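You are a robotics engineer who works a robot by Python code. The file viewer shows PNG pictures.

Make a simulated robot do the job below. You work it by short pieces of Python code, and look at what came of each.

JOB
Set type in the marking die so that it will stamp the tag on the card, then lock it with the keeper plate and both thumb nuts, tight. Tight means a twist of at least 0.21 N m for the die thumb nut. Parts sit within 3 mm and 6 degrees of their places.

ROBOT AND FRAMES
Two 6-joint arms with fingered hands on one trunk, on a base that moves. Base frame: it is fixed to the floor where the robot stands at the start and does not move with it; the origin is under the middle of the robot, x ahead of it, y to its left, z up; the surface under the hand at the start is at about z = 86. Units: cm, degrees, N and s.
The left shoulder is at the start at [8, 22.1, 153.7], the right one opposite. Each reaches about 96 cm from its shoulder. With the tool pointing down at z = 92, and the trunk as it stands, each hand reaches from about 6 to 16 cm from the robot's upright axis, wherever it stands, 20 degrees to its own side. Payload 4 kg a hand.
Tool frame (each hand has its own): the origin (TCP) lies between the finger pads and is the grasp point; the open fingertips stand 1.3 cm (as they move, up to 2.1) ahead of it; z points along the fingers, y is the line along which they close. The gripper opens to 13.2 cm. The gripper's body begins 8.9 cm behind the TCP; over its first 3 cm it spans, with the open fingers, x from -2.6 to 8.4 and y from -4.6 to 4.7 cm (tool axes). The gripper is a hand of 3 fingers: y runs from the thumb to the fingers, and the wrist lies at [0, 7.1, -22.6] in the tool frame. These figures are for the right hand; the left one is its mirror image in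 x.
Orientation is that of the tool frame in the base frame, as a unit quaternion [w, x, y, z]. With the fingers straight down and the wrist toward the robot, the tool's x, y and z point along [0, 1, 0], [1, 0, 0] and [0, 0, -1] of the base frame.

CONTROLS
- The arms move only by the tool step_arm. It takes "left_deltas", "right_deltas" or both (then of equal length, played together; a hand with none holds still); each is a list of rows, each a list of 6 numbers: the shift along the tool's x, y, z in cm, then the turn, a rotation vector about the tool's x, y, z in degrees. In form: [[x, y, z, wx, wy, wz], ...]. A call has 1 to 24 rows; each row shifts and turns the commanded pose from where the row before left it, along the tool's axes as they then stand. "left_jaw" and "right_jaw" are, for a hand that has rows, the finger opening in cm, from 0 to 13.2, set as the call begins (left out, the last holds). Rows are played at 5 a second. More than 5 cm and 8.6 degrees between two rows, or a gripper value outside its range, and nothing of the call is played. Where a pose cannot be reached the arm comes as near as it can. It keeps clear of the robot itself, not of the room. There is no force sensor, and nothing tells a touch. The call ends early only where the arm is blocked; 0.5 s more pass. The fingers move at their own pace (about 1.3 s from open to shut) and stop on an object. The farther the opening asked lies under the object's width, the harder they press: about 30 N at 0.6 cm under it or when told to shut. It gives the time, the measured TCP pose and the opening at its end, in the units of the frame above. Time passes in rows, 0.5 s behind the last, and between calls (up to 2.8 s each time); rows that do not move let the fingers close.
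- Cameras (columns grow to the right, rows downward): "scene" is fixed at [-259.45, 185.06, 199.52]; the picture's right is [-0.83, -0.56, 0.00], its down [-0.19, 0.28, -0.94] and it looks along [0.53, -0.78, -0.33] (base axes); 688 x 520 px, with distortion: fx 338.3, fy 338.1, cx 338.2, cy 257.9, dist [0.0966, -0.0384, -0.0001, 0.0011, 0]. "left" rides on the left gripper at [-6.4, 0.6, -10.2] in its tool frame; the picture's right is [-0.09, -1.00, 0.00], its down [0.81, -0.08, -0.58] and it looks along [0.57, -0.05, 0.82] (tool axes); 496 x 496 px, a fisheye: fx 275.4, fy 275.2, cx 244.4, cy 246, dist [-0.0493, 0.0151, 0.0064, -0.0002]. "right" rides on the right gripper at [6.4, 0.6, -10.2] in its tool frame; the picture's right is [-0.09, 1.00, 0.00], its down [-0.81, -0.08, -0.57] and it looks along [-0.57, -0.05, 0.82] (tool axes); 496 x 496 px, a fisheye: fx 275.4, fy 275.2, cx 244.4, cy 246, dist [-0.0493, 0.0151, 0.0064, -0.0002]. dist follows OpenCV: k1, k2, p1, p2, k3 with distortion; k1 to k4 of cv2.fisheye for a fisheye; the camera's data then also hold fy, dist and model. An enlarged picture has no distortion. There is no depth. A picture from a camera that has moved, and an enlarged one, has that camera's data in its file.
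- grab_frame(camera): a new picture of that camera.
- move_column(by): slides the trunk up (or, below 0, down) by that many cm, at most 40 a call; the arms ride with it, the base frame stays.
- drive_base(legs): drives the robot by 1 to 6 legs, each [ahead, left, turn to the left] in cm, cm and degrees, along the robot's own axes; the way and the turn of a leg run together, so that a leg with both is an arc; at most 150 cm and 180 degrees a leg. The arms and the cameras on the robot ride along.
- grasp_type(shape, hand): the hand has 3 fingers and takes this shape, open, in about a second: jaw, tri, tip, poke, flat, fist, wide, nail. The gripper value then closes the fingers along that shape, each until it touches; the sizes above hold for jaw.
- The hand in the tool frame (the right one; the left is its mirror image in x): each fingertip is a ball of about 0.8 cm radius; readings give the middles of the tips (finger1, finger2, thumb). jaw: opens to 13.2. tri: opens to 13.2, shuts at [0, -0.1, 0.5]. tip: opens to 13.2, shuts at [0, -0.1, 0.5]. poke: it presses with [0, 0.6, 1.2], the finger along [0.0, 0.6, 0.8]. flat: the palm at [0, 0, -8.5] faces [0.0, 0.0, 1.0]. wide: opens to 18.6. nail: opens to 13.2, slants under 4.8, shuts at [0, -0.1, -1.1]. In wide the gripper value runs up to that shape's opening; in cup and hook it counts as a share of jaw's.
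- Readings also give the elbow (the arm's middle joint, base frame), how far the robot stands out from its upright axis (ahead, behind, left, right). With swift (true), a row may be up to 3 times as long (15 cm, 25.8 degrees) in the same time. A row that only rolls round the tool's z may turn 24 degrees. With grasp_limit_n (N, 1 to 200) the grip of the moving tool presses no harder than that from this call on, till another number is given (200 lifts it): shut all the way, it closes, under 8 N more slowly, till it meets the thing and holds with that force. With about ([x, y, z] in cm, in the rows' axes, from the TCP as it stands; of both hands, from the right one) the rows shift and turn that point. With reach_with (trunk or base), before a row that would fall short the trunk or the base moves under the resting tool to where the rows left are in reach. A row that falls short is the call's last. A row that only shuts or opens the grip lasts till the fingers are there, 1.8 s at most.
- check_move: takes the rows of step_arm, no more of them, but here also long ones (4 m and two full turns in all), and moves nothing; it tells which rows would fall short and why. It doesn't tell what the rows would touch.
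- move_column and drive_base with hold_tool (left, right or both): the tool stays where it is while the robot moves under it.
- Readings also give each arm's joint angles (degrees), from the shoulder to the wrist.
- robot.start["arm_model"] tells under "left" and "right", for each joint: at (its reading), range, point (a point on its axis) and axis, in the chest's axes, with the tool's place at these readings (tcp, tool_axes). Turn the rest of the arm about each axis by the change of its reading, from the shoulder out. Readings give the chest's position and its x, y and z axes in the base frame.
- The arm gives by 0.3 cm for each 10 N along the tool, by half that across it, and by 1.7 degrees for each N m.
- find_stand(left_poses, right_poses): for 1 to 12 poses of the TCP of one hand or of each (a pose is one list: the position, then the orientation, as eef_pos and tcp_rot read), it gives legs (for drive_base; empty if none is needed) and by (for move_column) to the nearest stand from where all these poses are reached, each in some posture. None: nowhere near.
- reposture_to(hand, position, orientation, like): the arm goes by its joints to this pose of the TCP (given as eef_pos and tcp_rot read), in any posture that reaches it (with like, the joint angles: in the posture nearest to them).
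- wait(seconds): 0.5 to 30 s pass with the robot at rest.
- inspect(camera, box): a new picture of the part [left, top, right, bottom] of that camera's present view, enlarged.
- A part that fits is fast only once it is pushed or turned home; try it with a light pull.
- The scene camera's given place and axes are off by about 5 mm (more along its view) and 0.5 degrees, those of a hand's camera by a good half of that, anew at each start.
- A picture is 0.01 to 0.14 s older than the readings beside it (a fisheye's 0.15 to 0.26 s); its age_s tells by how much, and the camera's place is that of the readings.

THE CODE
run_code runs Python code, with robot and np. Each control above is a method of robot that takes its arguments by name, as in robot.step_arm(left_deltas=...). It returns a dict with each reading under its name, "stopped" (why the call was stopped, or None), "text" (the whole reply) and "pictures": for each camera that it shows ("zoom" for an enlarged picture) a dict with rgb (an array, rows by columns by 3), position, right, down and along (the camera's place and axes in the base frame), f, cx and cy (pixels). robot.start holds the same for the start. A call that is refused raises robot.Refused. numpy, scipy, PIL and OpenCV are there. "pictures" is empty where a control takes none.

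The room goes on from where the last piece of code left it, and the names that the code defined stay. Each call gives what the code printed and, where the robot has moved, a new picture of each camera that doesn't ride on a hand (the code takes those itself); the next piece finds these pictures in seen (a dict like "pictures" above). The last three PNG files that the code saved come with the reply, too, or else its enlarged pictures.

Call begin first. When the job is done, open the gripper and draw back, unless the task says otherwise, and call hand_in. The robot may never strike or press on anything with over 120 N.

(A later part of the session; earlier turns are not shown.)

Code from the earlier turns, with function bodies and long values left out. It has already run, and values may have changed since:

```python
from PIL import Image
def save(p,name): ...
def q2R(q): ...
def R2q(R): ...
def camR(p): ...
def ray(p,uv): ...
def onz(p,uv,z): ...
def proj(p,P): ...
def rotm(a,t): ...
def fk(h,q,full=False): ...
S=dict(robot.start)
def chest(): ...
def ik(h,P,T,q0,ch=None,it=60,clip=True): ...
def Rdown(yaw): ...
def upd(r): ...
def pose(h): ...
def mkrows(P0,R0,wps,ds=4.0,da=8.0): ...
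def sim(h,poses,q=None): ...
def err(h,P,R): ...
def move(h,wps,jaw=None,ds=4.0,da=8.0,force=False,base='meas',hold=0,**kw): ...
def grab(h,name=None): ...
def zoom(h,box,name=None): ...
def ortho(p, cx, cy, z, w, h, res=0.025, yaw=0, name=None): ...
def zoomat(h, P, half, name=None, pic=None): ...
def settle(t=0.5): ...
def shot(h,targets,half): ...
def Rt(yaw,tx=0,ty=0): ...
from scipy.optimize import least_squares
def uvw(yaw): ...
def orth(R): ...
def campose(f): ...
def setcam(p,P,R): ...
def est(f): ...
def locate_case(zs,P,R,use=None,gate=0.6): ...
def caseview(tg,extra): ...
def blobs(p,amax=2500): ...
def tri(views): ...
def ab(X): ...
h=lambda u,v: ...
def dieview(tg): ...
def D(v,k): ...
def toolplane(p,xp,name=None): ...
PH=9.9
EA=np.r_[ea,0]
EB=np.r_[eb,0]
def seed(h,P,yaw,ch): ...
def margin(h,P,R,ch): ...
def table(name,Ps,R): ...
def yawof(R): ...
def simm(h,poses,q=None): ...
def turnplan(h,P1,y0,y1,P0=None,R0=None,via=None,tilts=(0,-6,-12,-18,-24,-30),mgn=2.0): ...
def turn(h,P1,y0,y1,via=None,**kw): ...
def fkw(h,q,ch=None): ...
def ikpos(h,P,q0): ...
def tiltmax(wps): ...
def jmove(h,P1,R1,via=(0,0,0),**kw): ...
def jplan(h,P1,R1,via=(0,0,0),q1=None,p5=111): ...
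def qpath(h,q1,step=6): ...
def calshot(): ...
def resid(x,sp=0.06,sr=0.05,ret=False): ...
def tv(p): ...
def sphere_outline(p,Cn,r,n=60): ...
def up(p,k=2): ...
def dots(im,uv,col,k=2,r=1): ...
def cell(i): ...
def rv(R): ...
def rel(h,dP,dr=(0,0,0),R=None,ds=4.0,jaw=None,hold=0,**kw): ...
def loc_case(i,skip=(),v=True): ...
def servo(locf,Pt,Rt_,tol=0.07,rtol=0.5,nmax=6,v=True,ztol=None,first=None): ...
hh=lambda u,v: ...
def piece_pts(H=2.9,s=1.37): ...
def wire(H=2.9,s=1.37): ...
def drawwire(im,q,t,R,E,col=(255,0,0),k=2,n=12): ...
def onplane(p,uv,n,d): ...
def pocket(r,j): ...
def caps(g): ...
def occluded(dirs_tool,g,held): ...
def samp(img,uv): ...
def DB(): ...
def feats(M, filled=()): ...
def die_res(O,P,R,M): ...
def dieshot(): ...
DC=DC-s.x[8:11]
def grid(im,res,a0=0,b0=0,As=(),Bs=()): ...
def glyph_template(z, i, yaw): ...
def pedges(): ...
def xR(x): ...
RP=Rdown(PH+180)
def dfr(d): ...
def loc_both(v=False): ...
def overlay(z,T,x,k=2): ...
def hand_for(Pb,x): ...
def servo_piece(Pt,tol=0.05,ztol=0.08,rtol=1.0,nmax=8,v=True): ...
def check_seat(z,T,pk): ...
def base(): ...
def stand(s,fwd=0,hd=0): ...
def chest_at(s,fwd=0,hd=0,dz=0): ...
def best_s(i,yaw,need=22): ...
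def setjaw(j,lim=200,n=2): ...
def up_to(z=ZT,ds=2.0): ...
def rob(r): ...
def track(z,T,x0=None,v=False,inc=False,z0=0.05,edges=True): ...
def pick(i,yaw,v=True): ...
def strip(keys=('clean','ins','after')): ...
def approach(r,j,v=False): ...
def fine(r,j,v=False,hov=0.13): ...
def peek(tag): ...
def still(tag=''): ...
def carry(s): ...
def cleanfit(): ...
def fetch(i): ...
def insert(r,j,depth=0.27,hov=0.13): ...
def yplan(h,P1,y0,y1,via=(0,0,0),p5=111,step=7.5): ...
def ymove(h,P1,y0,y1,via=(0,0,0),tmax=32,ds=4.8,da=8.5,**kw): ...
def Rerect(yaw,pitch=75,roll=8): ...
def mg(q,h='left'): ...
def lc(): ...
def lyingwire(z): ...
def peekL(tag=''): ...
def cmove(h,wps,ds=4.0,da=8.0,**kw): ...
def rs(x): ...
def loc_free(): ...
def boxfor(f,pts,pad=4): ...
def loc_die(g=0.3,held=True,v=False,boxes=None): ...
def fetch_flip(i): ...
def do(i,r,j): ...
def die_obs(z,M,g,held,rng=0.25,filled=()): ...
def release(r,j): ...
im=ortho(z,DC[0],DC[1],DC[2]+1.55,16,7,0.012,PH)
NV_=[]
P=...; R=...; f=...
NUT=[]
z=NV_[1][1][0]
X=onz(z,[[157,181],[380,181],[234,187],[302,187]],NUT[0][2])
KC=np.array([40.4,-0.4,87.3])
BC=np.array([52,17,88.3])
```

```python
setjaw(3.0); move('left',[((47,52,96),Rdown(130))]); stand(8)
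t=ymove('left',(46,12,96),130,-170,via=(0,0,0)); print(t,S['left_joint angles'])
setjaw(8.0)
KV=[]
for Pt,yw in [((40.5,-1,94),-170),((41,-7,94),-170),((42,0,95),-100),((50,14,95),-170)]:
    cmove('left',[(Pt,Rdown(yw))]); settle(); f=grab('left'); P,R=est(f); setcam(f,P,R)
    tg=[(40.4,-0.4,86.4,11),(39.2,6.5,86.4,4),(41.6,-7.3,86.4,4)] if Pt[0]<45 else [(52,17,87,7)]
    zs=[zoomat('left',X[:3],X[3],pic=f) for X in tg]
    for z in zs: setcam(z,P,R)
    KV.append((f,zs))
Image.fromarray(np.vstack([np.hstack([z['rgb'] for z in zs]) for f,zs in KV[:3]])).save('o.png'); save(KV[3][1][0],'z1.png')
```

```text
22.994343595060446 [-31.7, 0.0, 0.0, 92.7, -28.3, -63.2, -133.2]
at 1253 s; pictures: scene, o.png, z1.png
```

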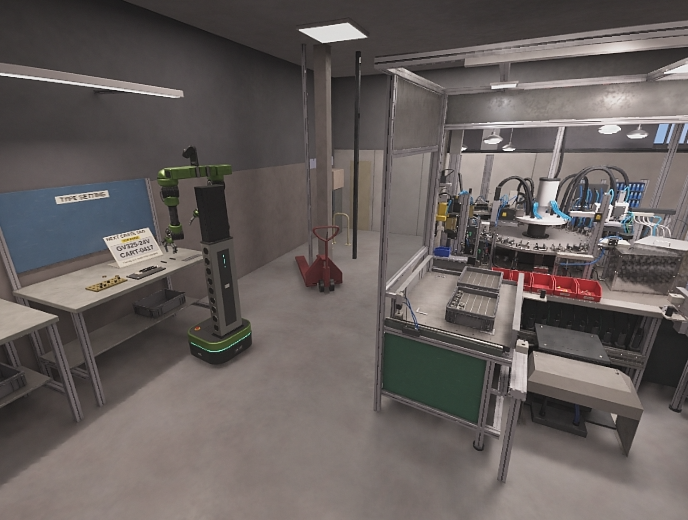

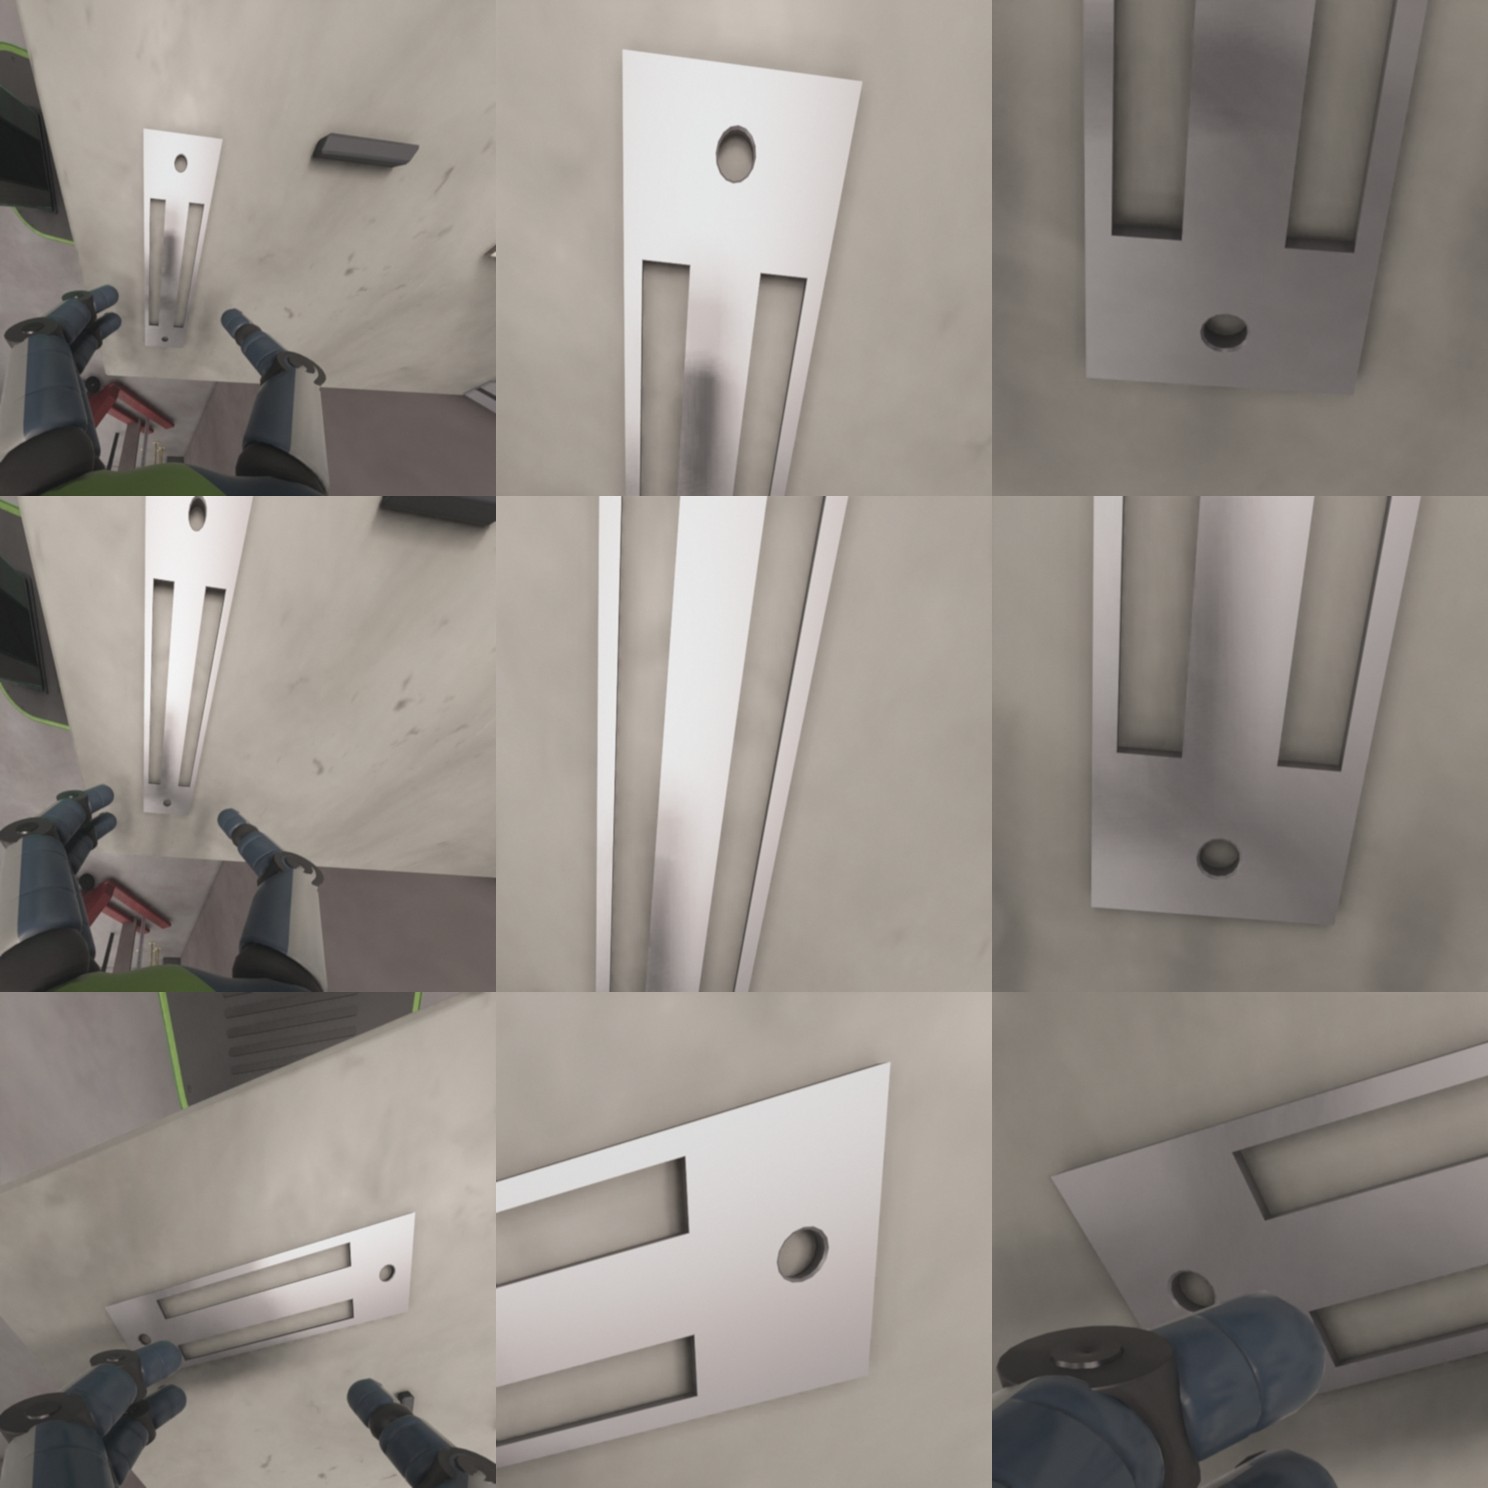

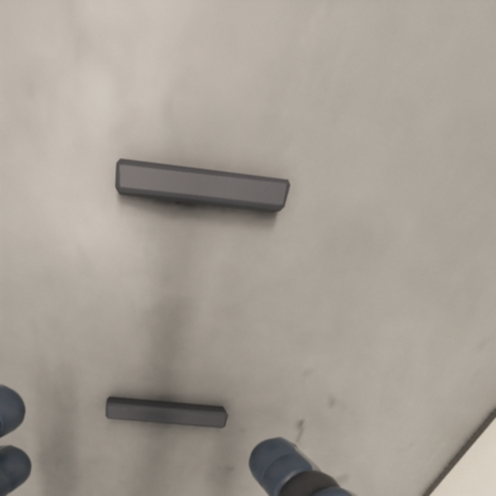

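```python
def K(v,k): return KV[v][1][k]
pts={'L near':[(0,1,127,49),(2,1,394,70)],'L far':[(0,1,366,81),(2,1,372,383)],'holeL':[(0,1,240,154),(2,1,307,262)],
'sL n out':[(0,1,147,260),(2,1,190,164)],'sL n in':[(0,1,194,265),(2,1,193,241)],'sL f in':[(0,1,265,273),(2,1,199,342)],'sL f out':[(0,1,311,278),(2,1,201,403)],
'R near':[(0,2,94,377),(1,2,99,411),(2,2,59,185)],'R far':[(0,2,362,393),(1,2,342,429)],'holeR':[(0,2,232,332),(1,2,226,362)],
'sR n out':[(0,2,120,236),(1,2,125,256),(2,2,241,160)],'sR n in':[(0,2,190,240),(1,2,190,262),(2,2,274,228)],'sR f in':[(0,2,293,248),(1,2,286,271),(2,2,317,320)],'sR f out':[(0,2,363,253),(1,2,349,276),(2,2,344,374)]}
TK={}
for k,l in pts.items():
    X,e=tri([(K(v,j),(u,w)) for v,j,u,w in l]); TK[k]=X; print(k,np.round(ab(X),2),round(e,3))
zk=np.median([X[2] for X in TK.values()]); print(zk)
P_={k:onz(K(l[0][0],l[0][1]),[l[0][2:]],zk)[0] for k,l in pts.items()}
KC=(P_['holeL']+P_['holeR'])/2; d=P_['holeL']-P_['holeR']; KY=np.degrees(np.arctan2(d[1],d[0]))-90; print(KC,KY,np.linalg.norm(d))
ka,kb=uvw(KY)
for k,X in P_.items(): print(k,round((X-KC)[:2]@ka,2),round((X-KC)[:2]@kb,2))
# thickness: the slot's end wall in view 0
z=K(0,2); top=onz(z,[[155,238]],zk)[0]; print(onplane(z,[[155,225],[155,227]],np.r_[kb,0],top[:2]@kb)[:,2]-zk)
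z=KV[3][1][0]; print(onz(z,[[116,174],[289,192],[106,406],[227,415]],87.1))
```

```text
L near [36.64  3.27 86.56] 0.015
L far [42.48  3.26 86.58] 0.015
holeL [39.56  1.78 86.52] 0.023
sL n out [37.17 -0.57 86.64] 0.039
sL n in [38.53 -0.57 86.63] 0.023
sL f in [40.58 -0.56 86.6 ] 0.04
sL f out [41.95 -0.56 86.55] 0.028
R near [ 36.63 -17.89  86.62] 0.051
R far [ 42.5  -17.93  86.55] 0.019
holeR [ 39.53 -16.32  86.71] 0.016
sR n out [ 37.15 -14.04  86.69] 0.066
sR n in [ 38.53 -14.07  86.62] 0.062
sR f in [ 40.58 -14.09  86.62] 0.051
sR f out [ 41.96 -14.1   86.57] 0.069
86.6098476023335
[40.23 -0.42 86.61] 9.82159917397901 18.142377248880198
L near -2.92 10.57
L far 2.91 10.57
holeL -0.0 9.07
sL n out -2.38 6.74
sL n in -1.03 6.75
sL f in 1.04 6.75
sL f out 2.39 6.75
R near -2.9 -10.61
R far 2.97 -10.55
holeR -0.0 -9.07
sR n out -2.37 -6.82
sR n in -0.99 -6.79
sR f in 1.05 -6.8
sR f out 2.45 -6.79
[-0.45 -0.38]
[[46.67 21.85 87.1 ]
 [53.56 23.16 87.1 ]
 [48.36 12.2  87.1 ]
 [55.16 13.48 87.1 ]]
at 1253 s; pictures: none, as the robot has not moved
```

```python
RK=Rdown(KY-180); setjaw(7.0)
PK=KC-RK@[0,-0.05,0]; PK[2]=87.45
cmove('left',[(np.r_[PK[:2],92],RK),(np.r_[PK[:2],88.3],RK)],ds=2.5)
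def estnow(): settle(); f=grab('left'); P,R=est(f); setcam(f,P,R); return P,R,f
P,R,f=estnow(); print(P-PK,S['left_fingertips']); rel('left',PK+[0,0,0.25]-P,rv(RK@R.T),R,ds=0.3)
for k in range(3):
    P,R,f=estnow(); print(P-PK,S['left_fingertips']); rel('left',(0,0,-0.18))
P,R,f=estnow(); print(P-PK,S['left_fingertips'])
KB=[120,130,380,390]; ims=[zoom('left',KB)['rgb']]
setjaw(0,12,6); settle(); print(S['left_finger_gap'],S['left_fingertips']); ims.append(zoom('left',KB)['rgb'])
rel('left',(0,0,0.8),ds=0.2); P,R,f=estnow(); print(P-PK,S['left_finger_gap'],S['left_fingertips']); ims.append(zoom('left',KB)['rgb'])
Image.fromarray(np.hstack(ims)).save('o.png'); s1=zoom('scene',[165,245,215,282],'z1.png')
```

```text
[ 0.26 -0.08  1.07] [[-1.25, 4.32, 0.45], [1.09, 4.29, 0.55], [0.09, -4.37, 0.41]]
[-0.05  0.08  0.27] [[-1.25, 4.32, 0.45], [1.09, 4.29, 0.55], [0.09, -4.37, 0.41]]
[-0.15  0.04  0.17] [[-1.25, 4.32, 0.45], [1.09, 4.29, 0.55], [0.09, -4.37, 0.41]]
[-0.18  0.01  0.01] [[-1.25, 4.32, 0.45], [1.09, 4.29, 0.55], [0.09, -4.37, 0.41]]
[-0.08  0.02  0.02] [[-1.25, 4.32, 0.45], [1.09, 4.29, 0.55], [0.09, -4.37, 0.41]]
5.07 [[-1.26, 3.32, 0.49], [1.16, 3.37, 0.46], [0.08, -3.42, 0.43]]
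[0.01 0.13 0.48] 1.72 [[-1.22, 1.62, 0.45], [1.15, 1.58, 0.47], [0.01, -1.78, 0.38]]
at 1266 s; pictures: scene, o.png, z1.png
```

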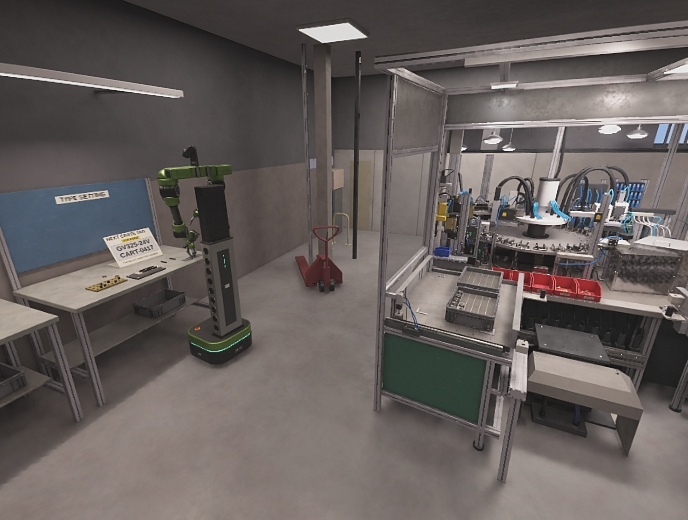

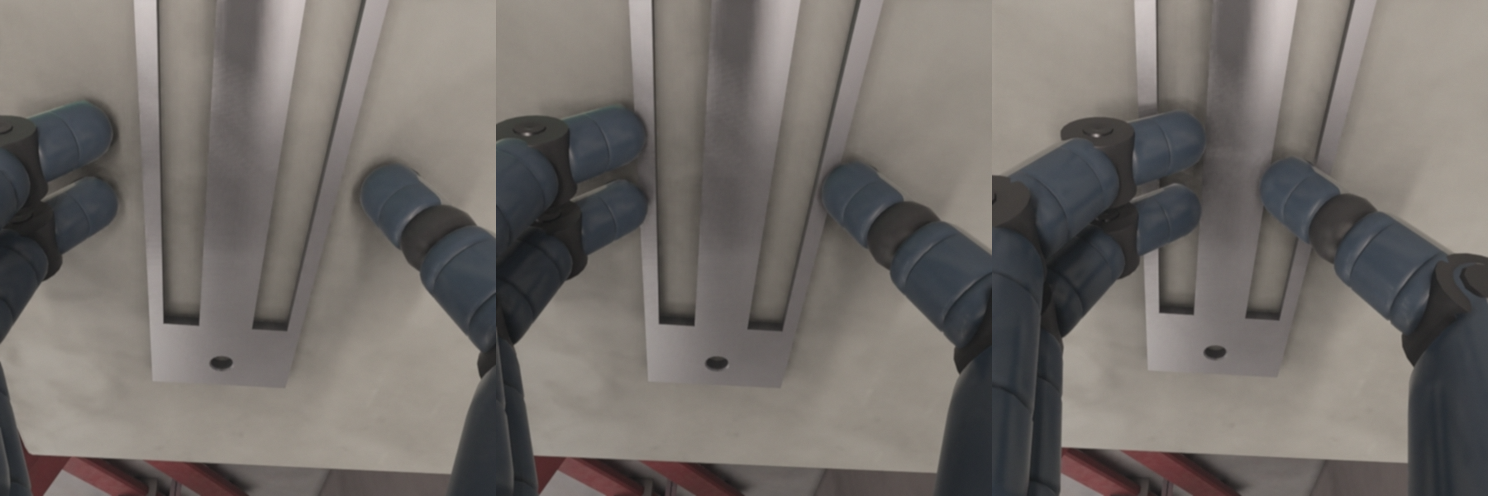

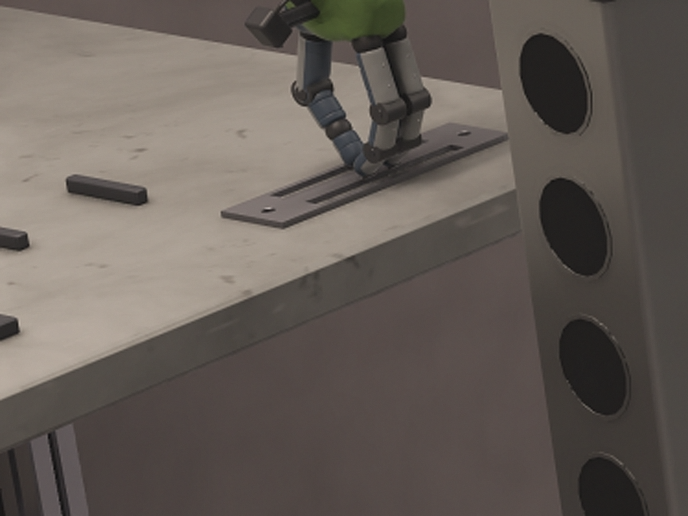

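```python
setjaw(1.9,200,2); rel('left',(0,0,4.5),ds=1.0)
upd(robot.grasp_type(shape='nail',hand='left')); ims=[]; sc=[]
for g in (7.0,6.0,4.8,2.0):
    setjaw(g,200,3); settle(); print(g,S['left_finger_gap'],S['left_fingertips']); ims.append(zoom('left',[130,130,370,370])['rgb']); sc.append(zoom('scene',[178,243,204,269])['rgb'][:496,96:592])
Image.fromarray(np.vstack([np.hstack(ims),np.hstack(sc)])).save('o.png')
```

```text
7.0 7.0 [[-1.23, 4.32, 0.43], [1.18, 4.32, 0.43], [-0.06, -4.38, 0.27]]
6.0 5.97 [[-1.2, 3.72, -0.31], [1.14, 3.72, -0.31], [-0.01, -3.87, -0.37]]
4.8 4.78 [[-1.21, 3.25, -0.93], [1.16, 3.11, -1.06], [0.07, -3.27, -1.24]]
2.0 2.0 [[-1.23, 1.82, -1.19], [1.14, 1.75, -1.05], [-0.04, -1.85, -1.23]]
at 1277 s; pictures: scene, o.png
```

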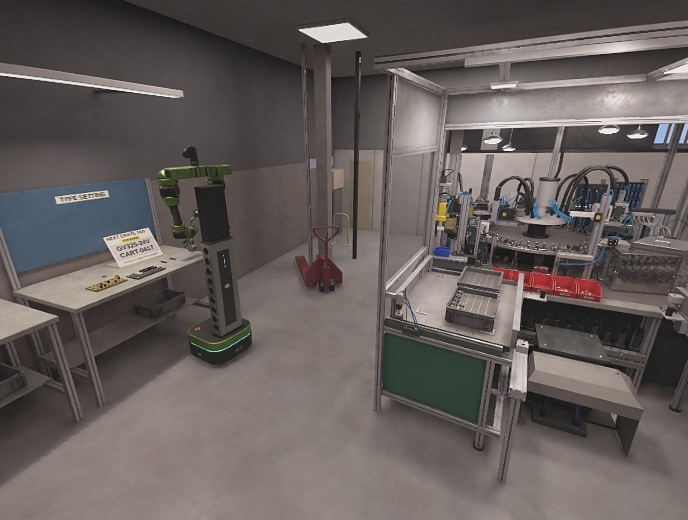

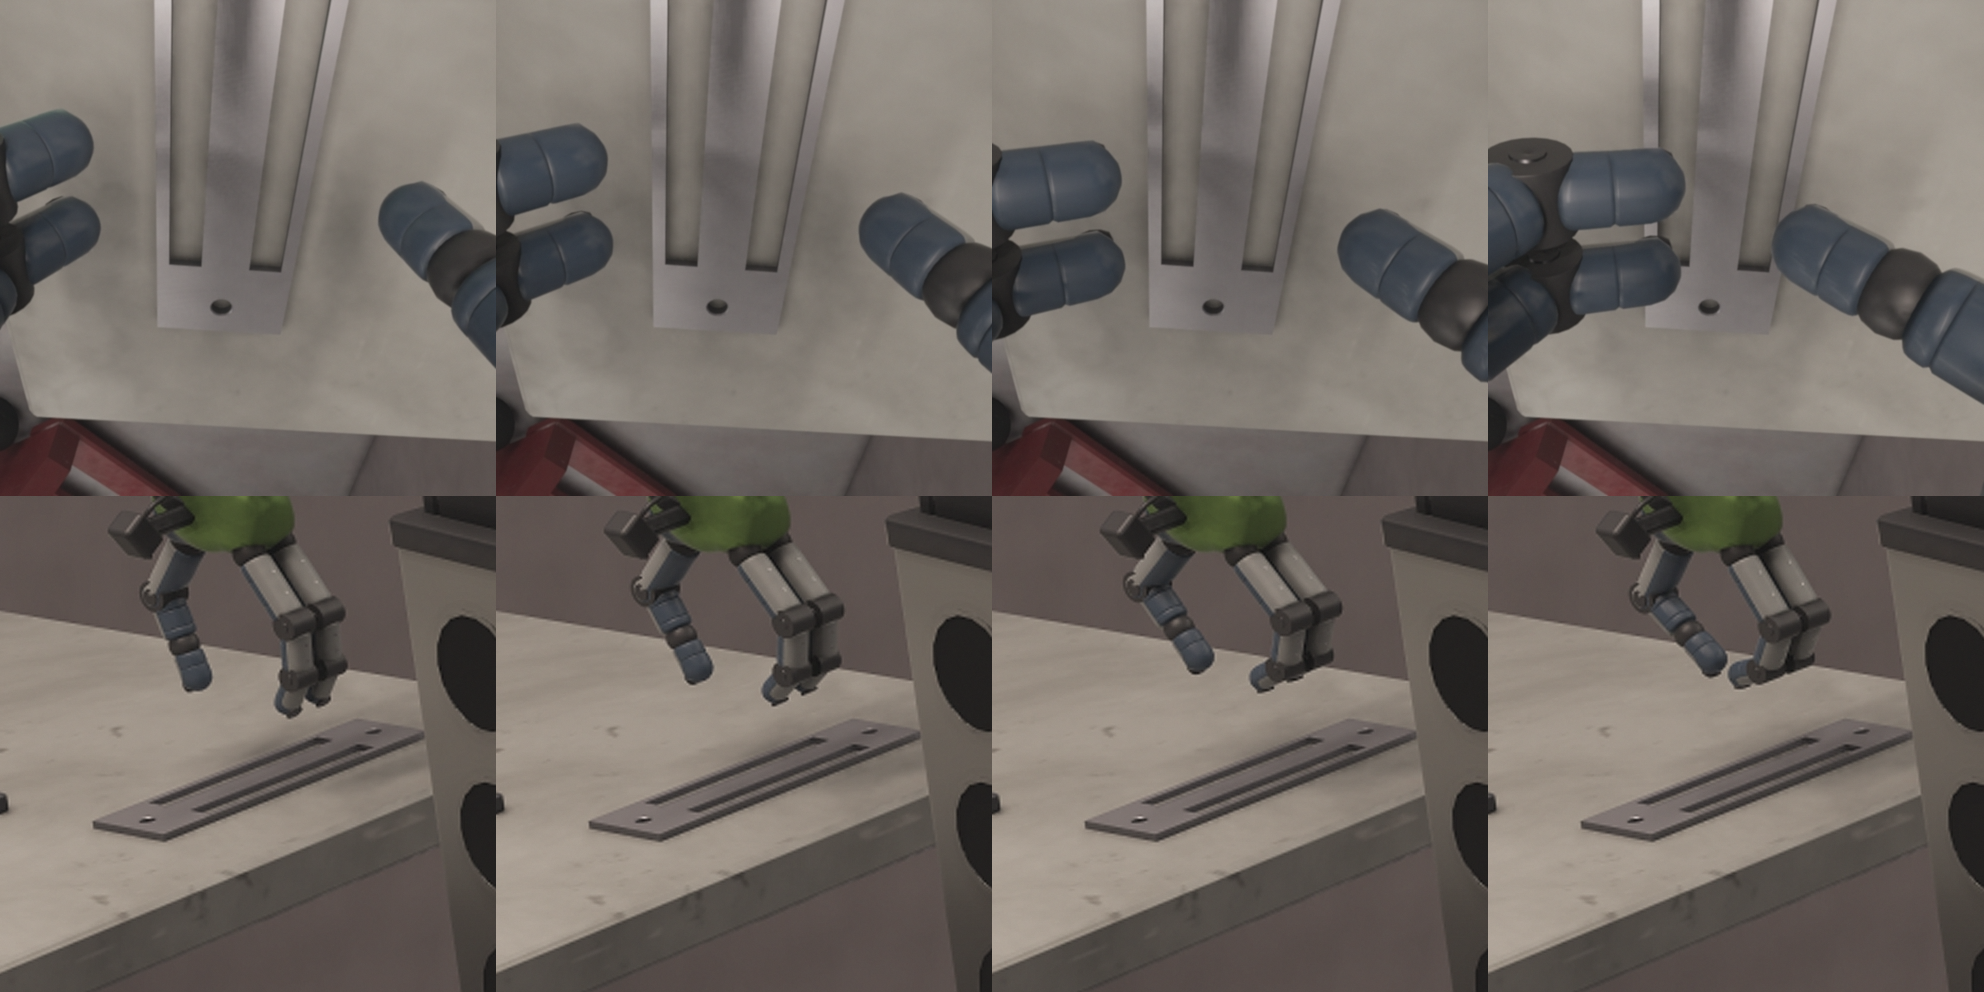

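```python
setjaw(5.6,200,3); P,R,f=estnow(); print(S['left_fingertips'])
z=zoom('left',[130,40,370,280]); setcam(z,P,R)
def kview(z,c,yaw,zz,w=8,h=22,res=0.02): return ortho(z,c[0],c[1],zz,h,w,res,yaw)
im=grid(kview(z,KC,KY,86.6),0.02,0,0,(-2.9,-2.38,-1.03,1.03,2.38,2.9),(-10.5,-6.75,6.75,10.5)); Image.fromarray(im).save('o.png')
```

```text
[[-1.28, 3.61, -0.61], [1.21, 3.51, -0.55], [0.04, -3.73, -0.65]]
at 1279 s; pictures: scene, o.png
```

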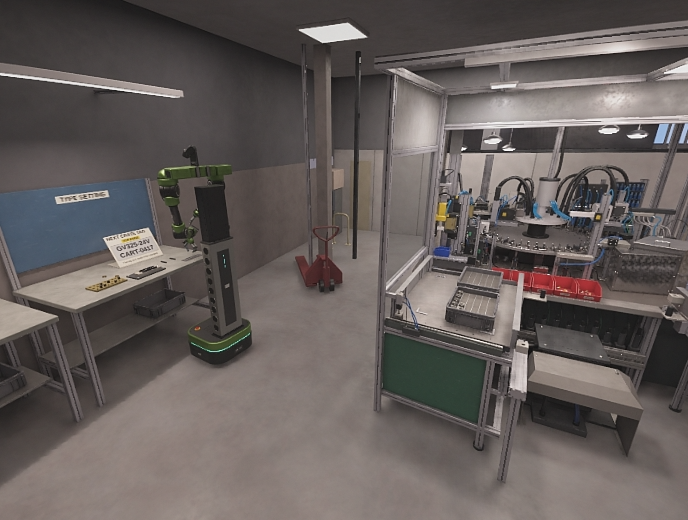

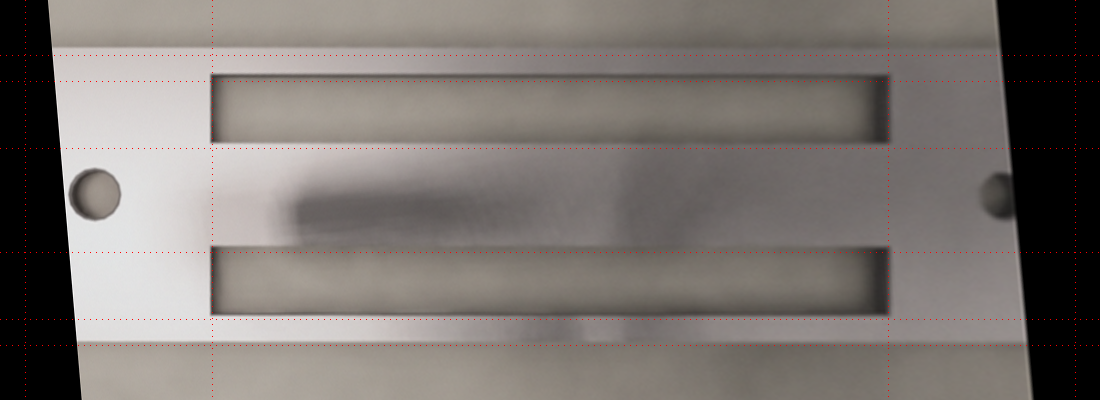

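```python
KC=KC+0.1*EA; PK=KC-RK@[0,-0.06,0]; PK[2]=86.45
P,R,f=estnow(); rel('left',PK+[0,0,1.0]-P,rv(RK@R.T),R,ds=1.0)
P,R,f=estnow(); print(P-PK); rel('left',PK+[0,0,0.55]-P,R=R,ds=0.3)
ims=[]
for k in range(4):
    P,R,f=estnow(); print(P-PK,S['left_fingertips']); 
    if k in(0,): ims.append(zoom('left',KB)['rgb'])
    rel('left',(0,0,-0.22))
P,R,f=estnow(); print(P-PK,S['left_fingertips']); ims.append(zoom('left',KB)['rgb'])
Image.fromarray(np.hstack(ims)).save('o.png'); s1=zoom('scene',[178,250,204,276],'z1.png')
```

```text
[-0.2   0.12  0.93]
[-0.01 -0.08  0.35] [[-1.28, 3.61, -0.61], [1.21, 3.51, -0.55], [0.04, -3.73, -0.65]]
[ 0.05 -0.    0.25] [[-1.28, 3.61, -0.61], [1.21, 3.51, -0.55], [0.04, -3.73, -0.65]]
[ 0.    0.07 -0.06] [[-1.28, 3.61, -0.61], [1.21, 3.51, -0.55], [0.04, -3.73, -0.65]]
[ 0.05  0.1  -0.04] [[-1.28, 3.61, -0.61], [1.25, 3.6, -0.47], [0.04, -3.73, -0.65]]
[ 0.1   0.09 -0.08] [[-1.28, 3.61, -0.61], [1.21, 3.57, -0.57], [-0.01, -3.71, -0.71]]
at 1288 s; pictures: scene, o.png, z1.png
```

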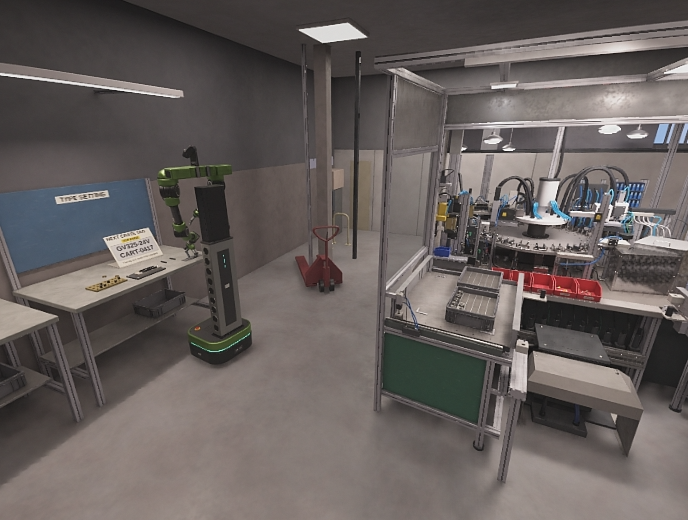

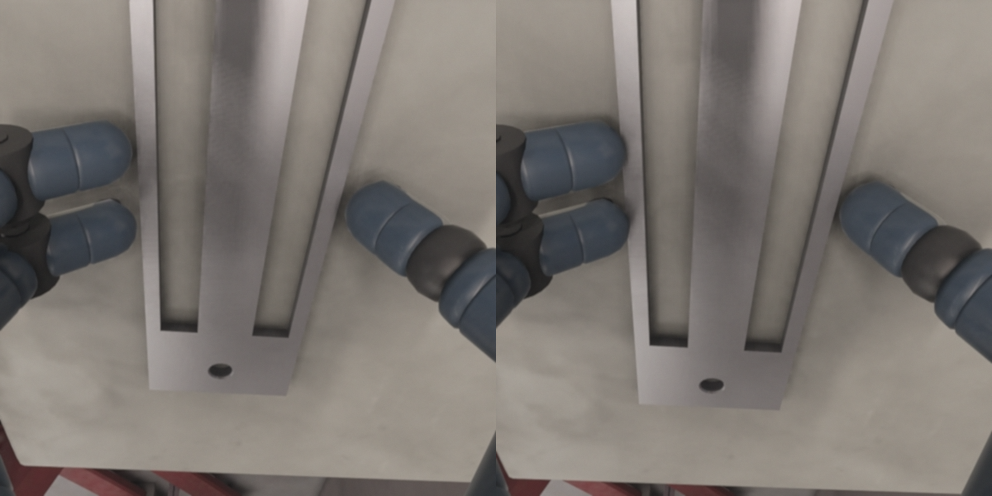

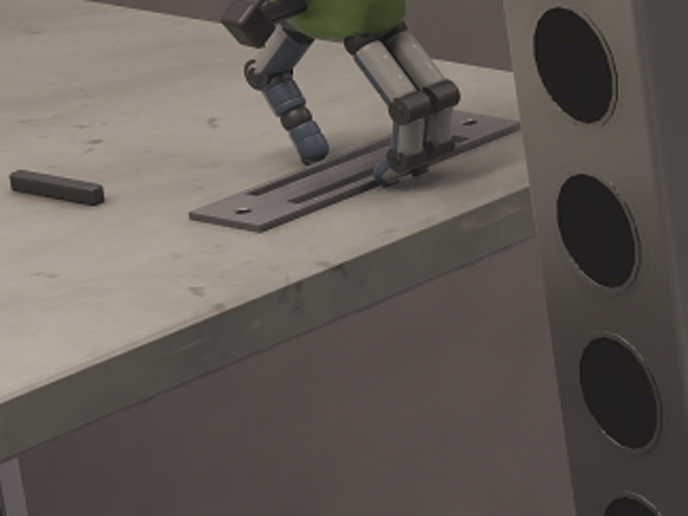

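```python
ims=[]
upd(robot.step_arm(left_deltas=[[0,0,0.1,0,0,0],[0,0,0.1,0,0,0]]+[[0]*6]*4,left_jaw=0,grasp_limit_n=8))
P,R,f=estnow(); print(P-PK,S['left_finger_gap'],S['left_fingertips']); ims.append(zoom('left',KB)['rgb'])
for k in range(2):
    rel('left',(0,0,0.4),ds=0.2); P,R,f=estnow(); print(P-PK,S['left_finger_gap'],S['left_fingertips']); ims.append(zoom('left',KB)['rgb'])
Image.fromarray(np.hstack(ims)).save('o.png'); s1=zoom('scene',[178,250,204,276],'z1.png')
```

```text
[ 0.15 -0.13 -0.38] 4.67 [[-1.22, 3.46, -0.83], [1.13, 3.45, -0.79], [0.0, -2.89, -1.27]]
[ 0.12 -0.1  -0.13] 4.58 [[-1.13, 3.2, -0.8], [1.23, 3.32, -0.78], [-0.05, -2.72, -1.24]]
[ 0.17 -0.04  0.17] 4.61 [[-1.18, 3.39, -0.68], [1.2, 3.37, -0.72], [0.02, -2.75, -1.28]]
at 1292 s; pictures: scene, o.png, z1.png
```

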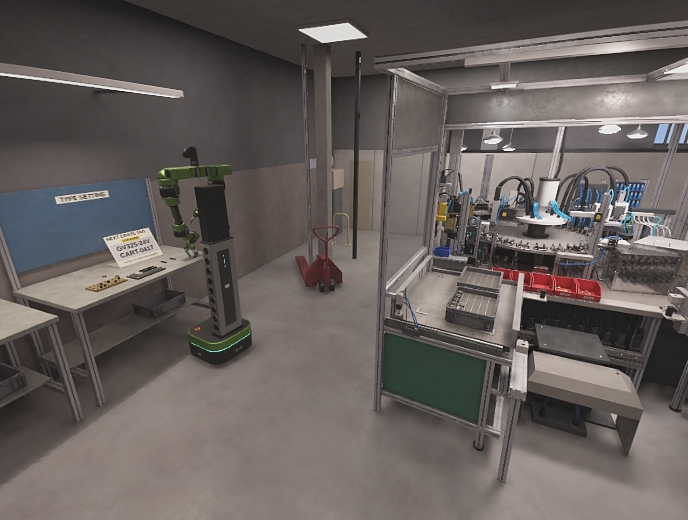

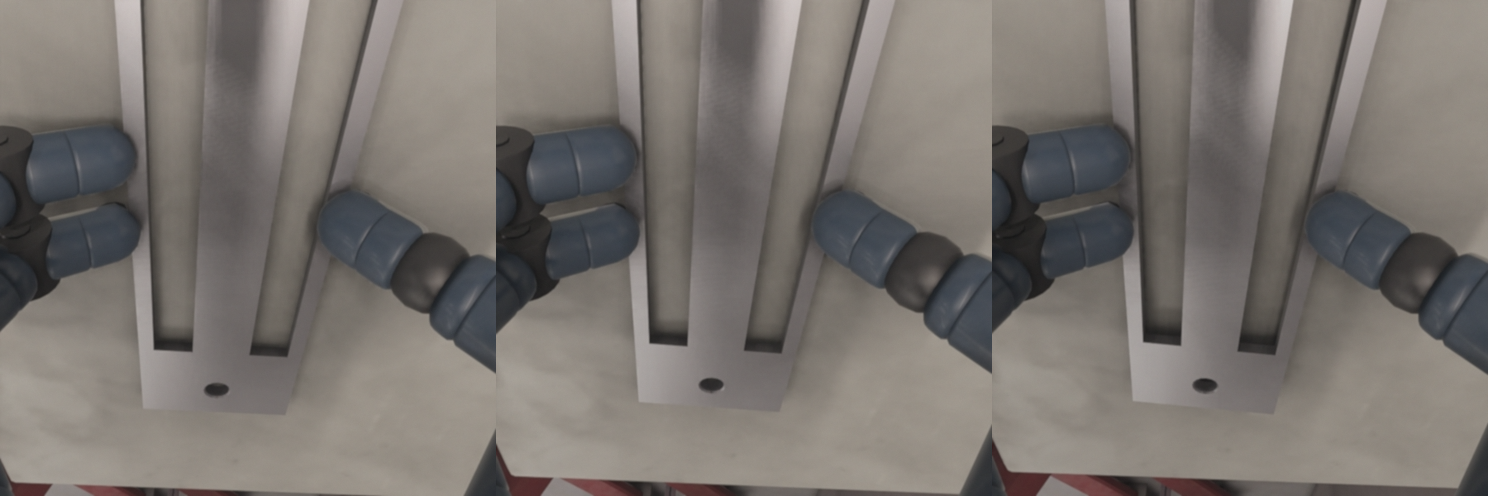

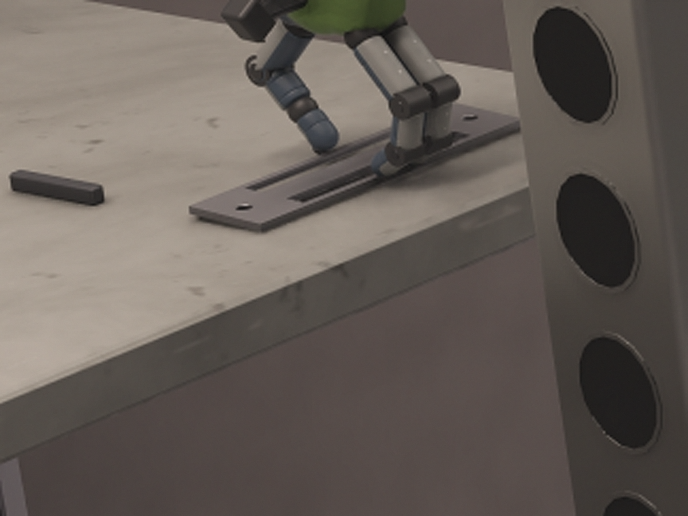

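```python
ims=[]
for k in range(3):
    rel('left',(0,0,0.35),ds=0.18); P,R,f=estnow(); print(P-PK,S['left_finger_gap'],S['left_fingertips']); ims.append(zoom('left',KB)['rgb'])
    if S['left_finger_gap']<4: break
Image.fromarray(np.hstack(ims)).save('o.png'); s1=zoom('scene',[178,250,204,276],'z1.png')
```

```text
[ 0.06 -0.06  0.41] 4.61 [[-1.18, 3.39, -0.68], [1.2, 3.37, -0.72], [0.02, -2.75, -1.28]]
[ 0.05 -0.09  0.86] 4.61 [[-1.18, 3.39, -0.68], [1.2, 3.37, -0.72], [0.02, -2.75, -1.28]]
[ 0.16 -0.1   1.18] 4.61 [[-1.18, 3.39, -0.68], [1.2, 3.37, -0.72], [0.02, -2.75, -1.28]]
at 1296 s; pictures: scene, o.png, z1.png
```

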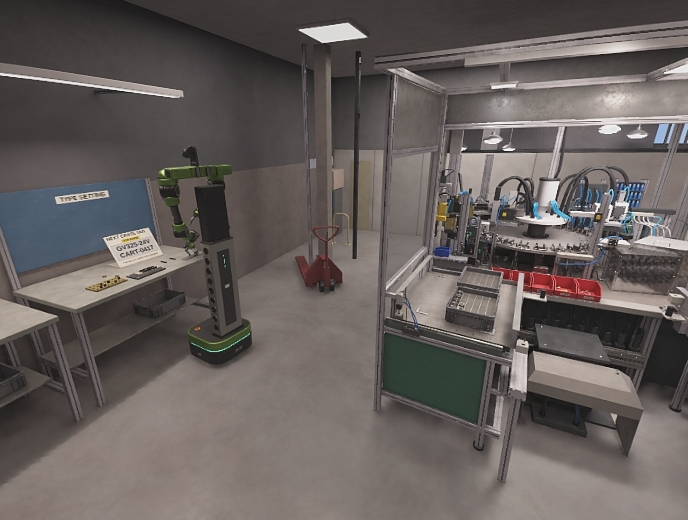

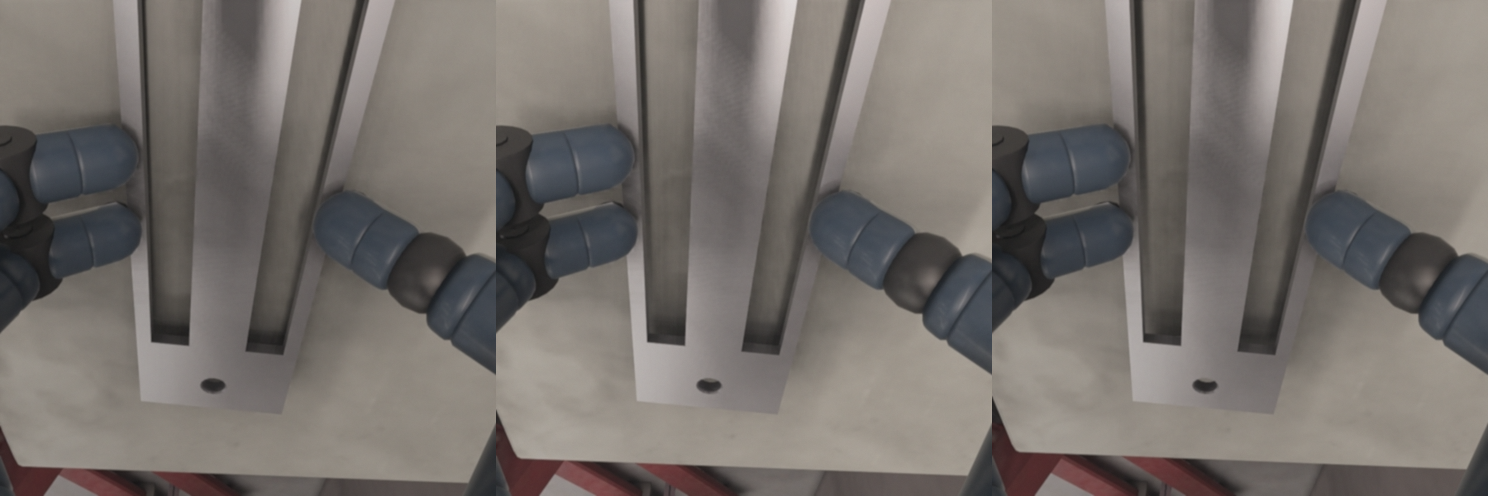

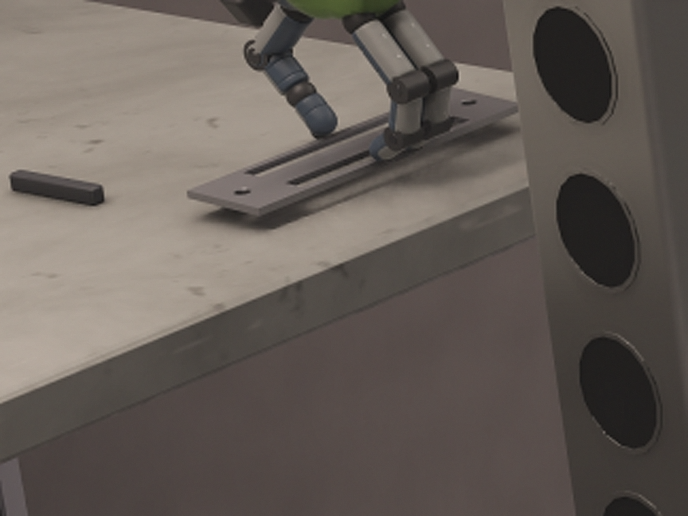

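```python
rel('left',(0,0,0.7),ds=0.2); P,R,f=estnow()
KN=[205,0,325,120]; KF=[195,275,295,375]
zn=zoom('left',KN); zf=zoom('left',KF); Image.fromarray(np.hstack([zn['rgb'],zf['rgb'],f['rgb']])).save('o.png'); print(S['left_finger_gap'])
```

```text
4.61
at 1298 s; pictures: scene, o.png
```

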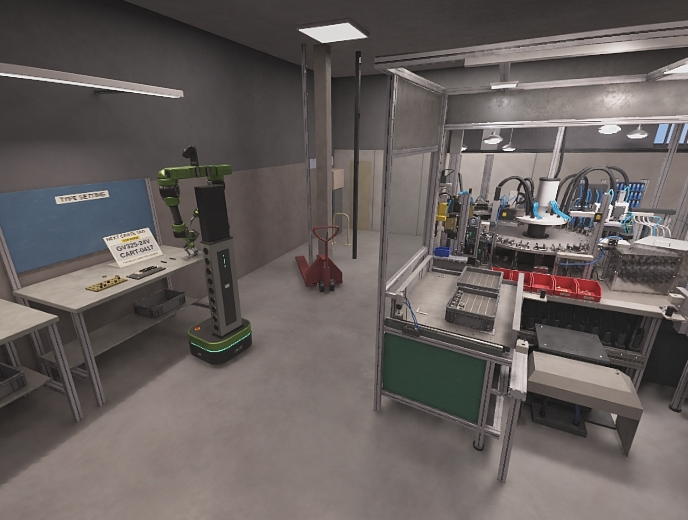

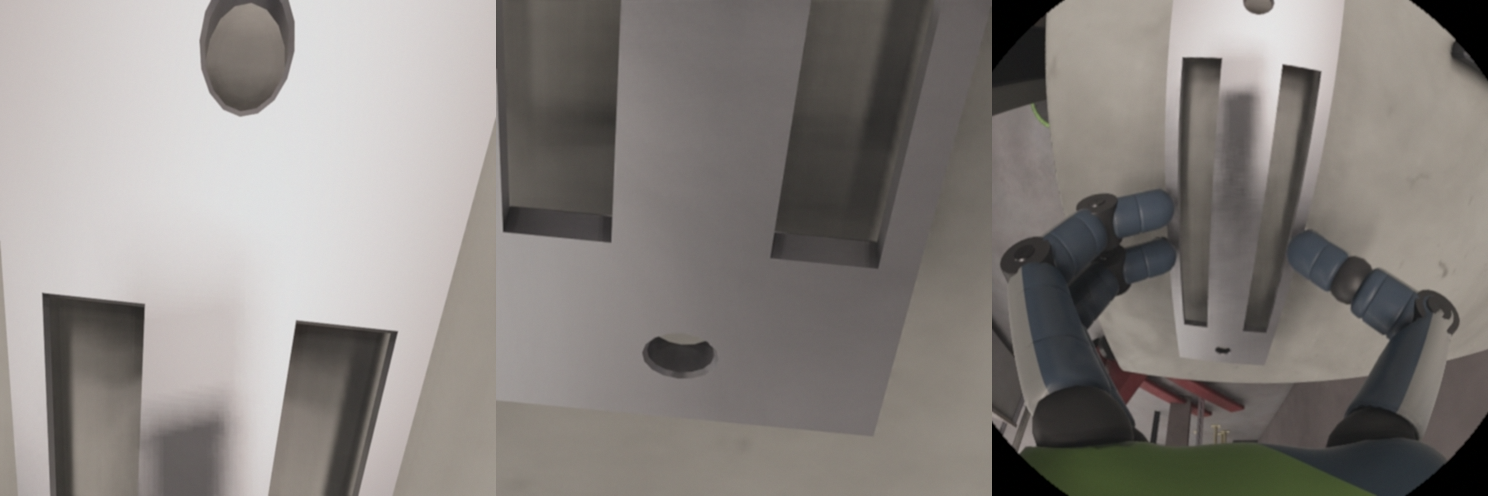

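```python
SX,SI,SO=6.72,1.025,2.375
def kfit(zn,un,zf,uf,x0=(0,0.2,0,0,0,0)):
    Mn=np.array([(-SX,y,0) for y in(SO,SI,-SI,-SO)]); Mf=Mn*[-1,1,1]; qn,qf=tv(zn),tv(zf)
    def rs(x): return np.r_[(proj(qn,x[:3]+Mn@xR(x).T)-un).ravel(),(proj(qf,x[:3]+Mf@xR(x).T)-uf).ravel()]
    s=least_squares(rs,x0,loss='soft_l1'); print('keeper',np.round(s.x,2),np.round(s.fun,1)); return s.x
xk=kfit(zn,[(43,293),(145,305),(296,321),(398,332)],zf,[(7,232),(115,242),(274,258),(382,268)])
BC=np.array([50.94,17.67,87.12]); RB=Rdown(10.4-180)
def hand_k(Pk,Rk,x): R=Rk@xR(x).T; return Pk-R@x[:3],R
Ph,Rh=hand_k(BC+[0,0,0.4+0.9],RB,xk); print(Ph,pose('left')[0])
P,R=pose('left'); cmove('left',[(np.r_[P[:2],Ph[2]+0.2],Rh),(Ph+[0,0,0.2],Rh)],ds=1.2,da=2)
P,R,f=estnow(); print(S['left_finger_gap']); save(f,'l.png')
z=zoom('left',[130,40,370,280]); setcam(z,P,R); Image.fromarray(grid(ortho(f,BC[0],BC[1],87.12,24,12,0.025,10.4),0.025,0,0,(-3.5,3.5),(-4.9,4.9))).save('o.png')
s1=zoom('scene',[150,245,195,279],'z1.png')
```

```text
keeper [-0.16  0.18 -0.37  2.58  0.35 -0.06] [ 0.2  0.4 -0.6 -0.6  1.3  0.1 -0.5 -0.   1.  -0.  -0.8  0.3  1.  -0.2 -1.3  0.1]
[51.13 17.54 88.04] [40.45 -0.43 88.44]
2.07
at 1303 s; pictures: scene, l.png, o.png, z1.png
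```

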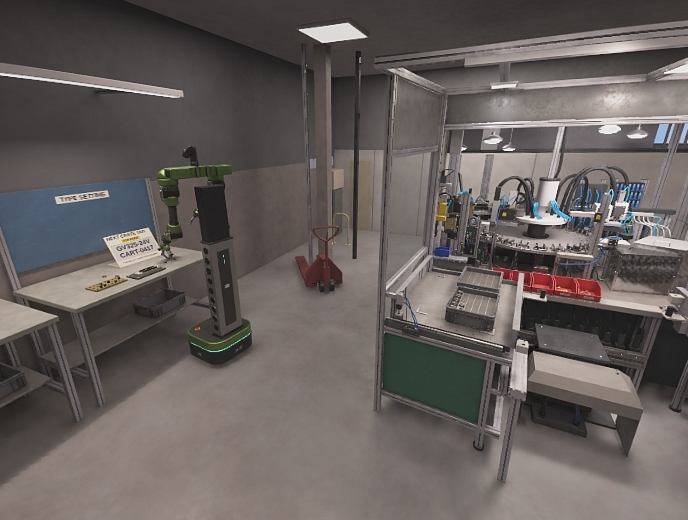

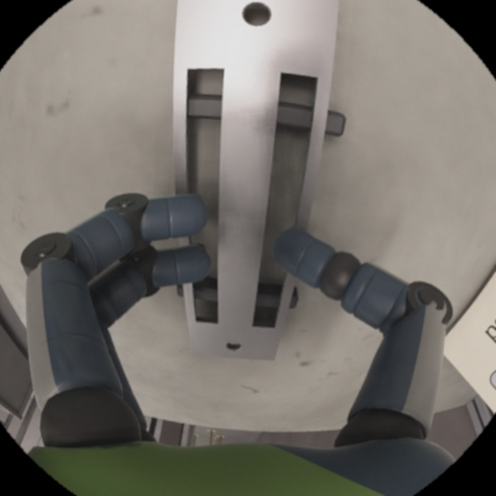

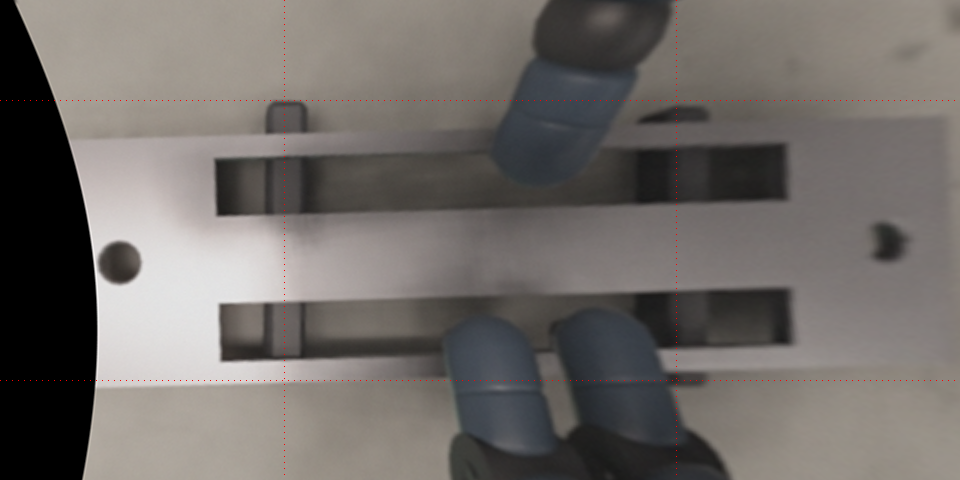

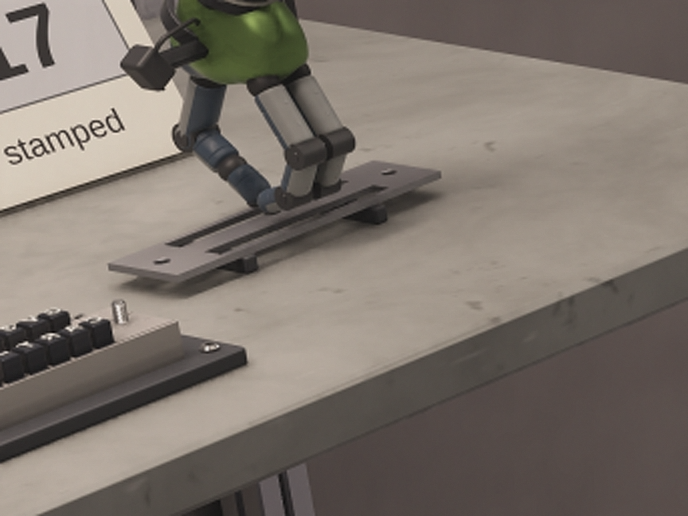

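```python
print(S['left_fingertips'],pose('left')[0])
setjaw(2.45,3,4); settle(); print(S['left_finger_gap']); f1=grab('left')
rel('left',(0,0,1.0),ds=0.25); settle(); f2=grab('left'); rel('left',(0,0,4.5),ds=1.0)
upd(robot.grasp_type(shape='tip',hand='left')); setjaw(7.2,200,3)
P,R,f=estnow(); zn=zoom('left',[195,40,315,160]); zf=zoom('left',[205,215,295,305]); setcam(zn,P,R); setcam(zf,P,R)
Image.fromarray(np.vstack([np.hstack([zn['rgb'],zf['rgb'],f['rgb']]),np.hstack([f1['rgb'],f2['rgb'],f2['rgb']*0])])).save('o.png'); s1=zoom('scene',[150,245,195,279],'z1.png')
```

```text
[[-1.3, 2.18, -1.09], [1.18, 2.11, -1.07], [-0.02, -1.72, -1.21]] [51.01 17.61 88.11]
2.38
at 1311 s; pictures: scene, o.png, z1.png
```

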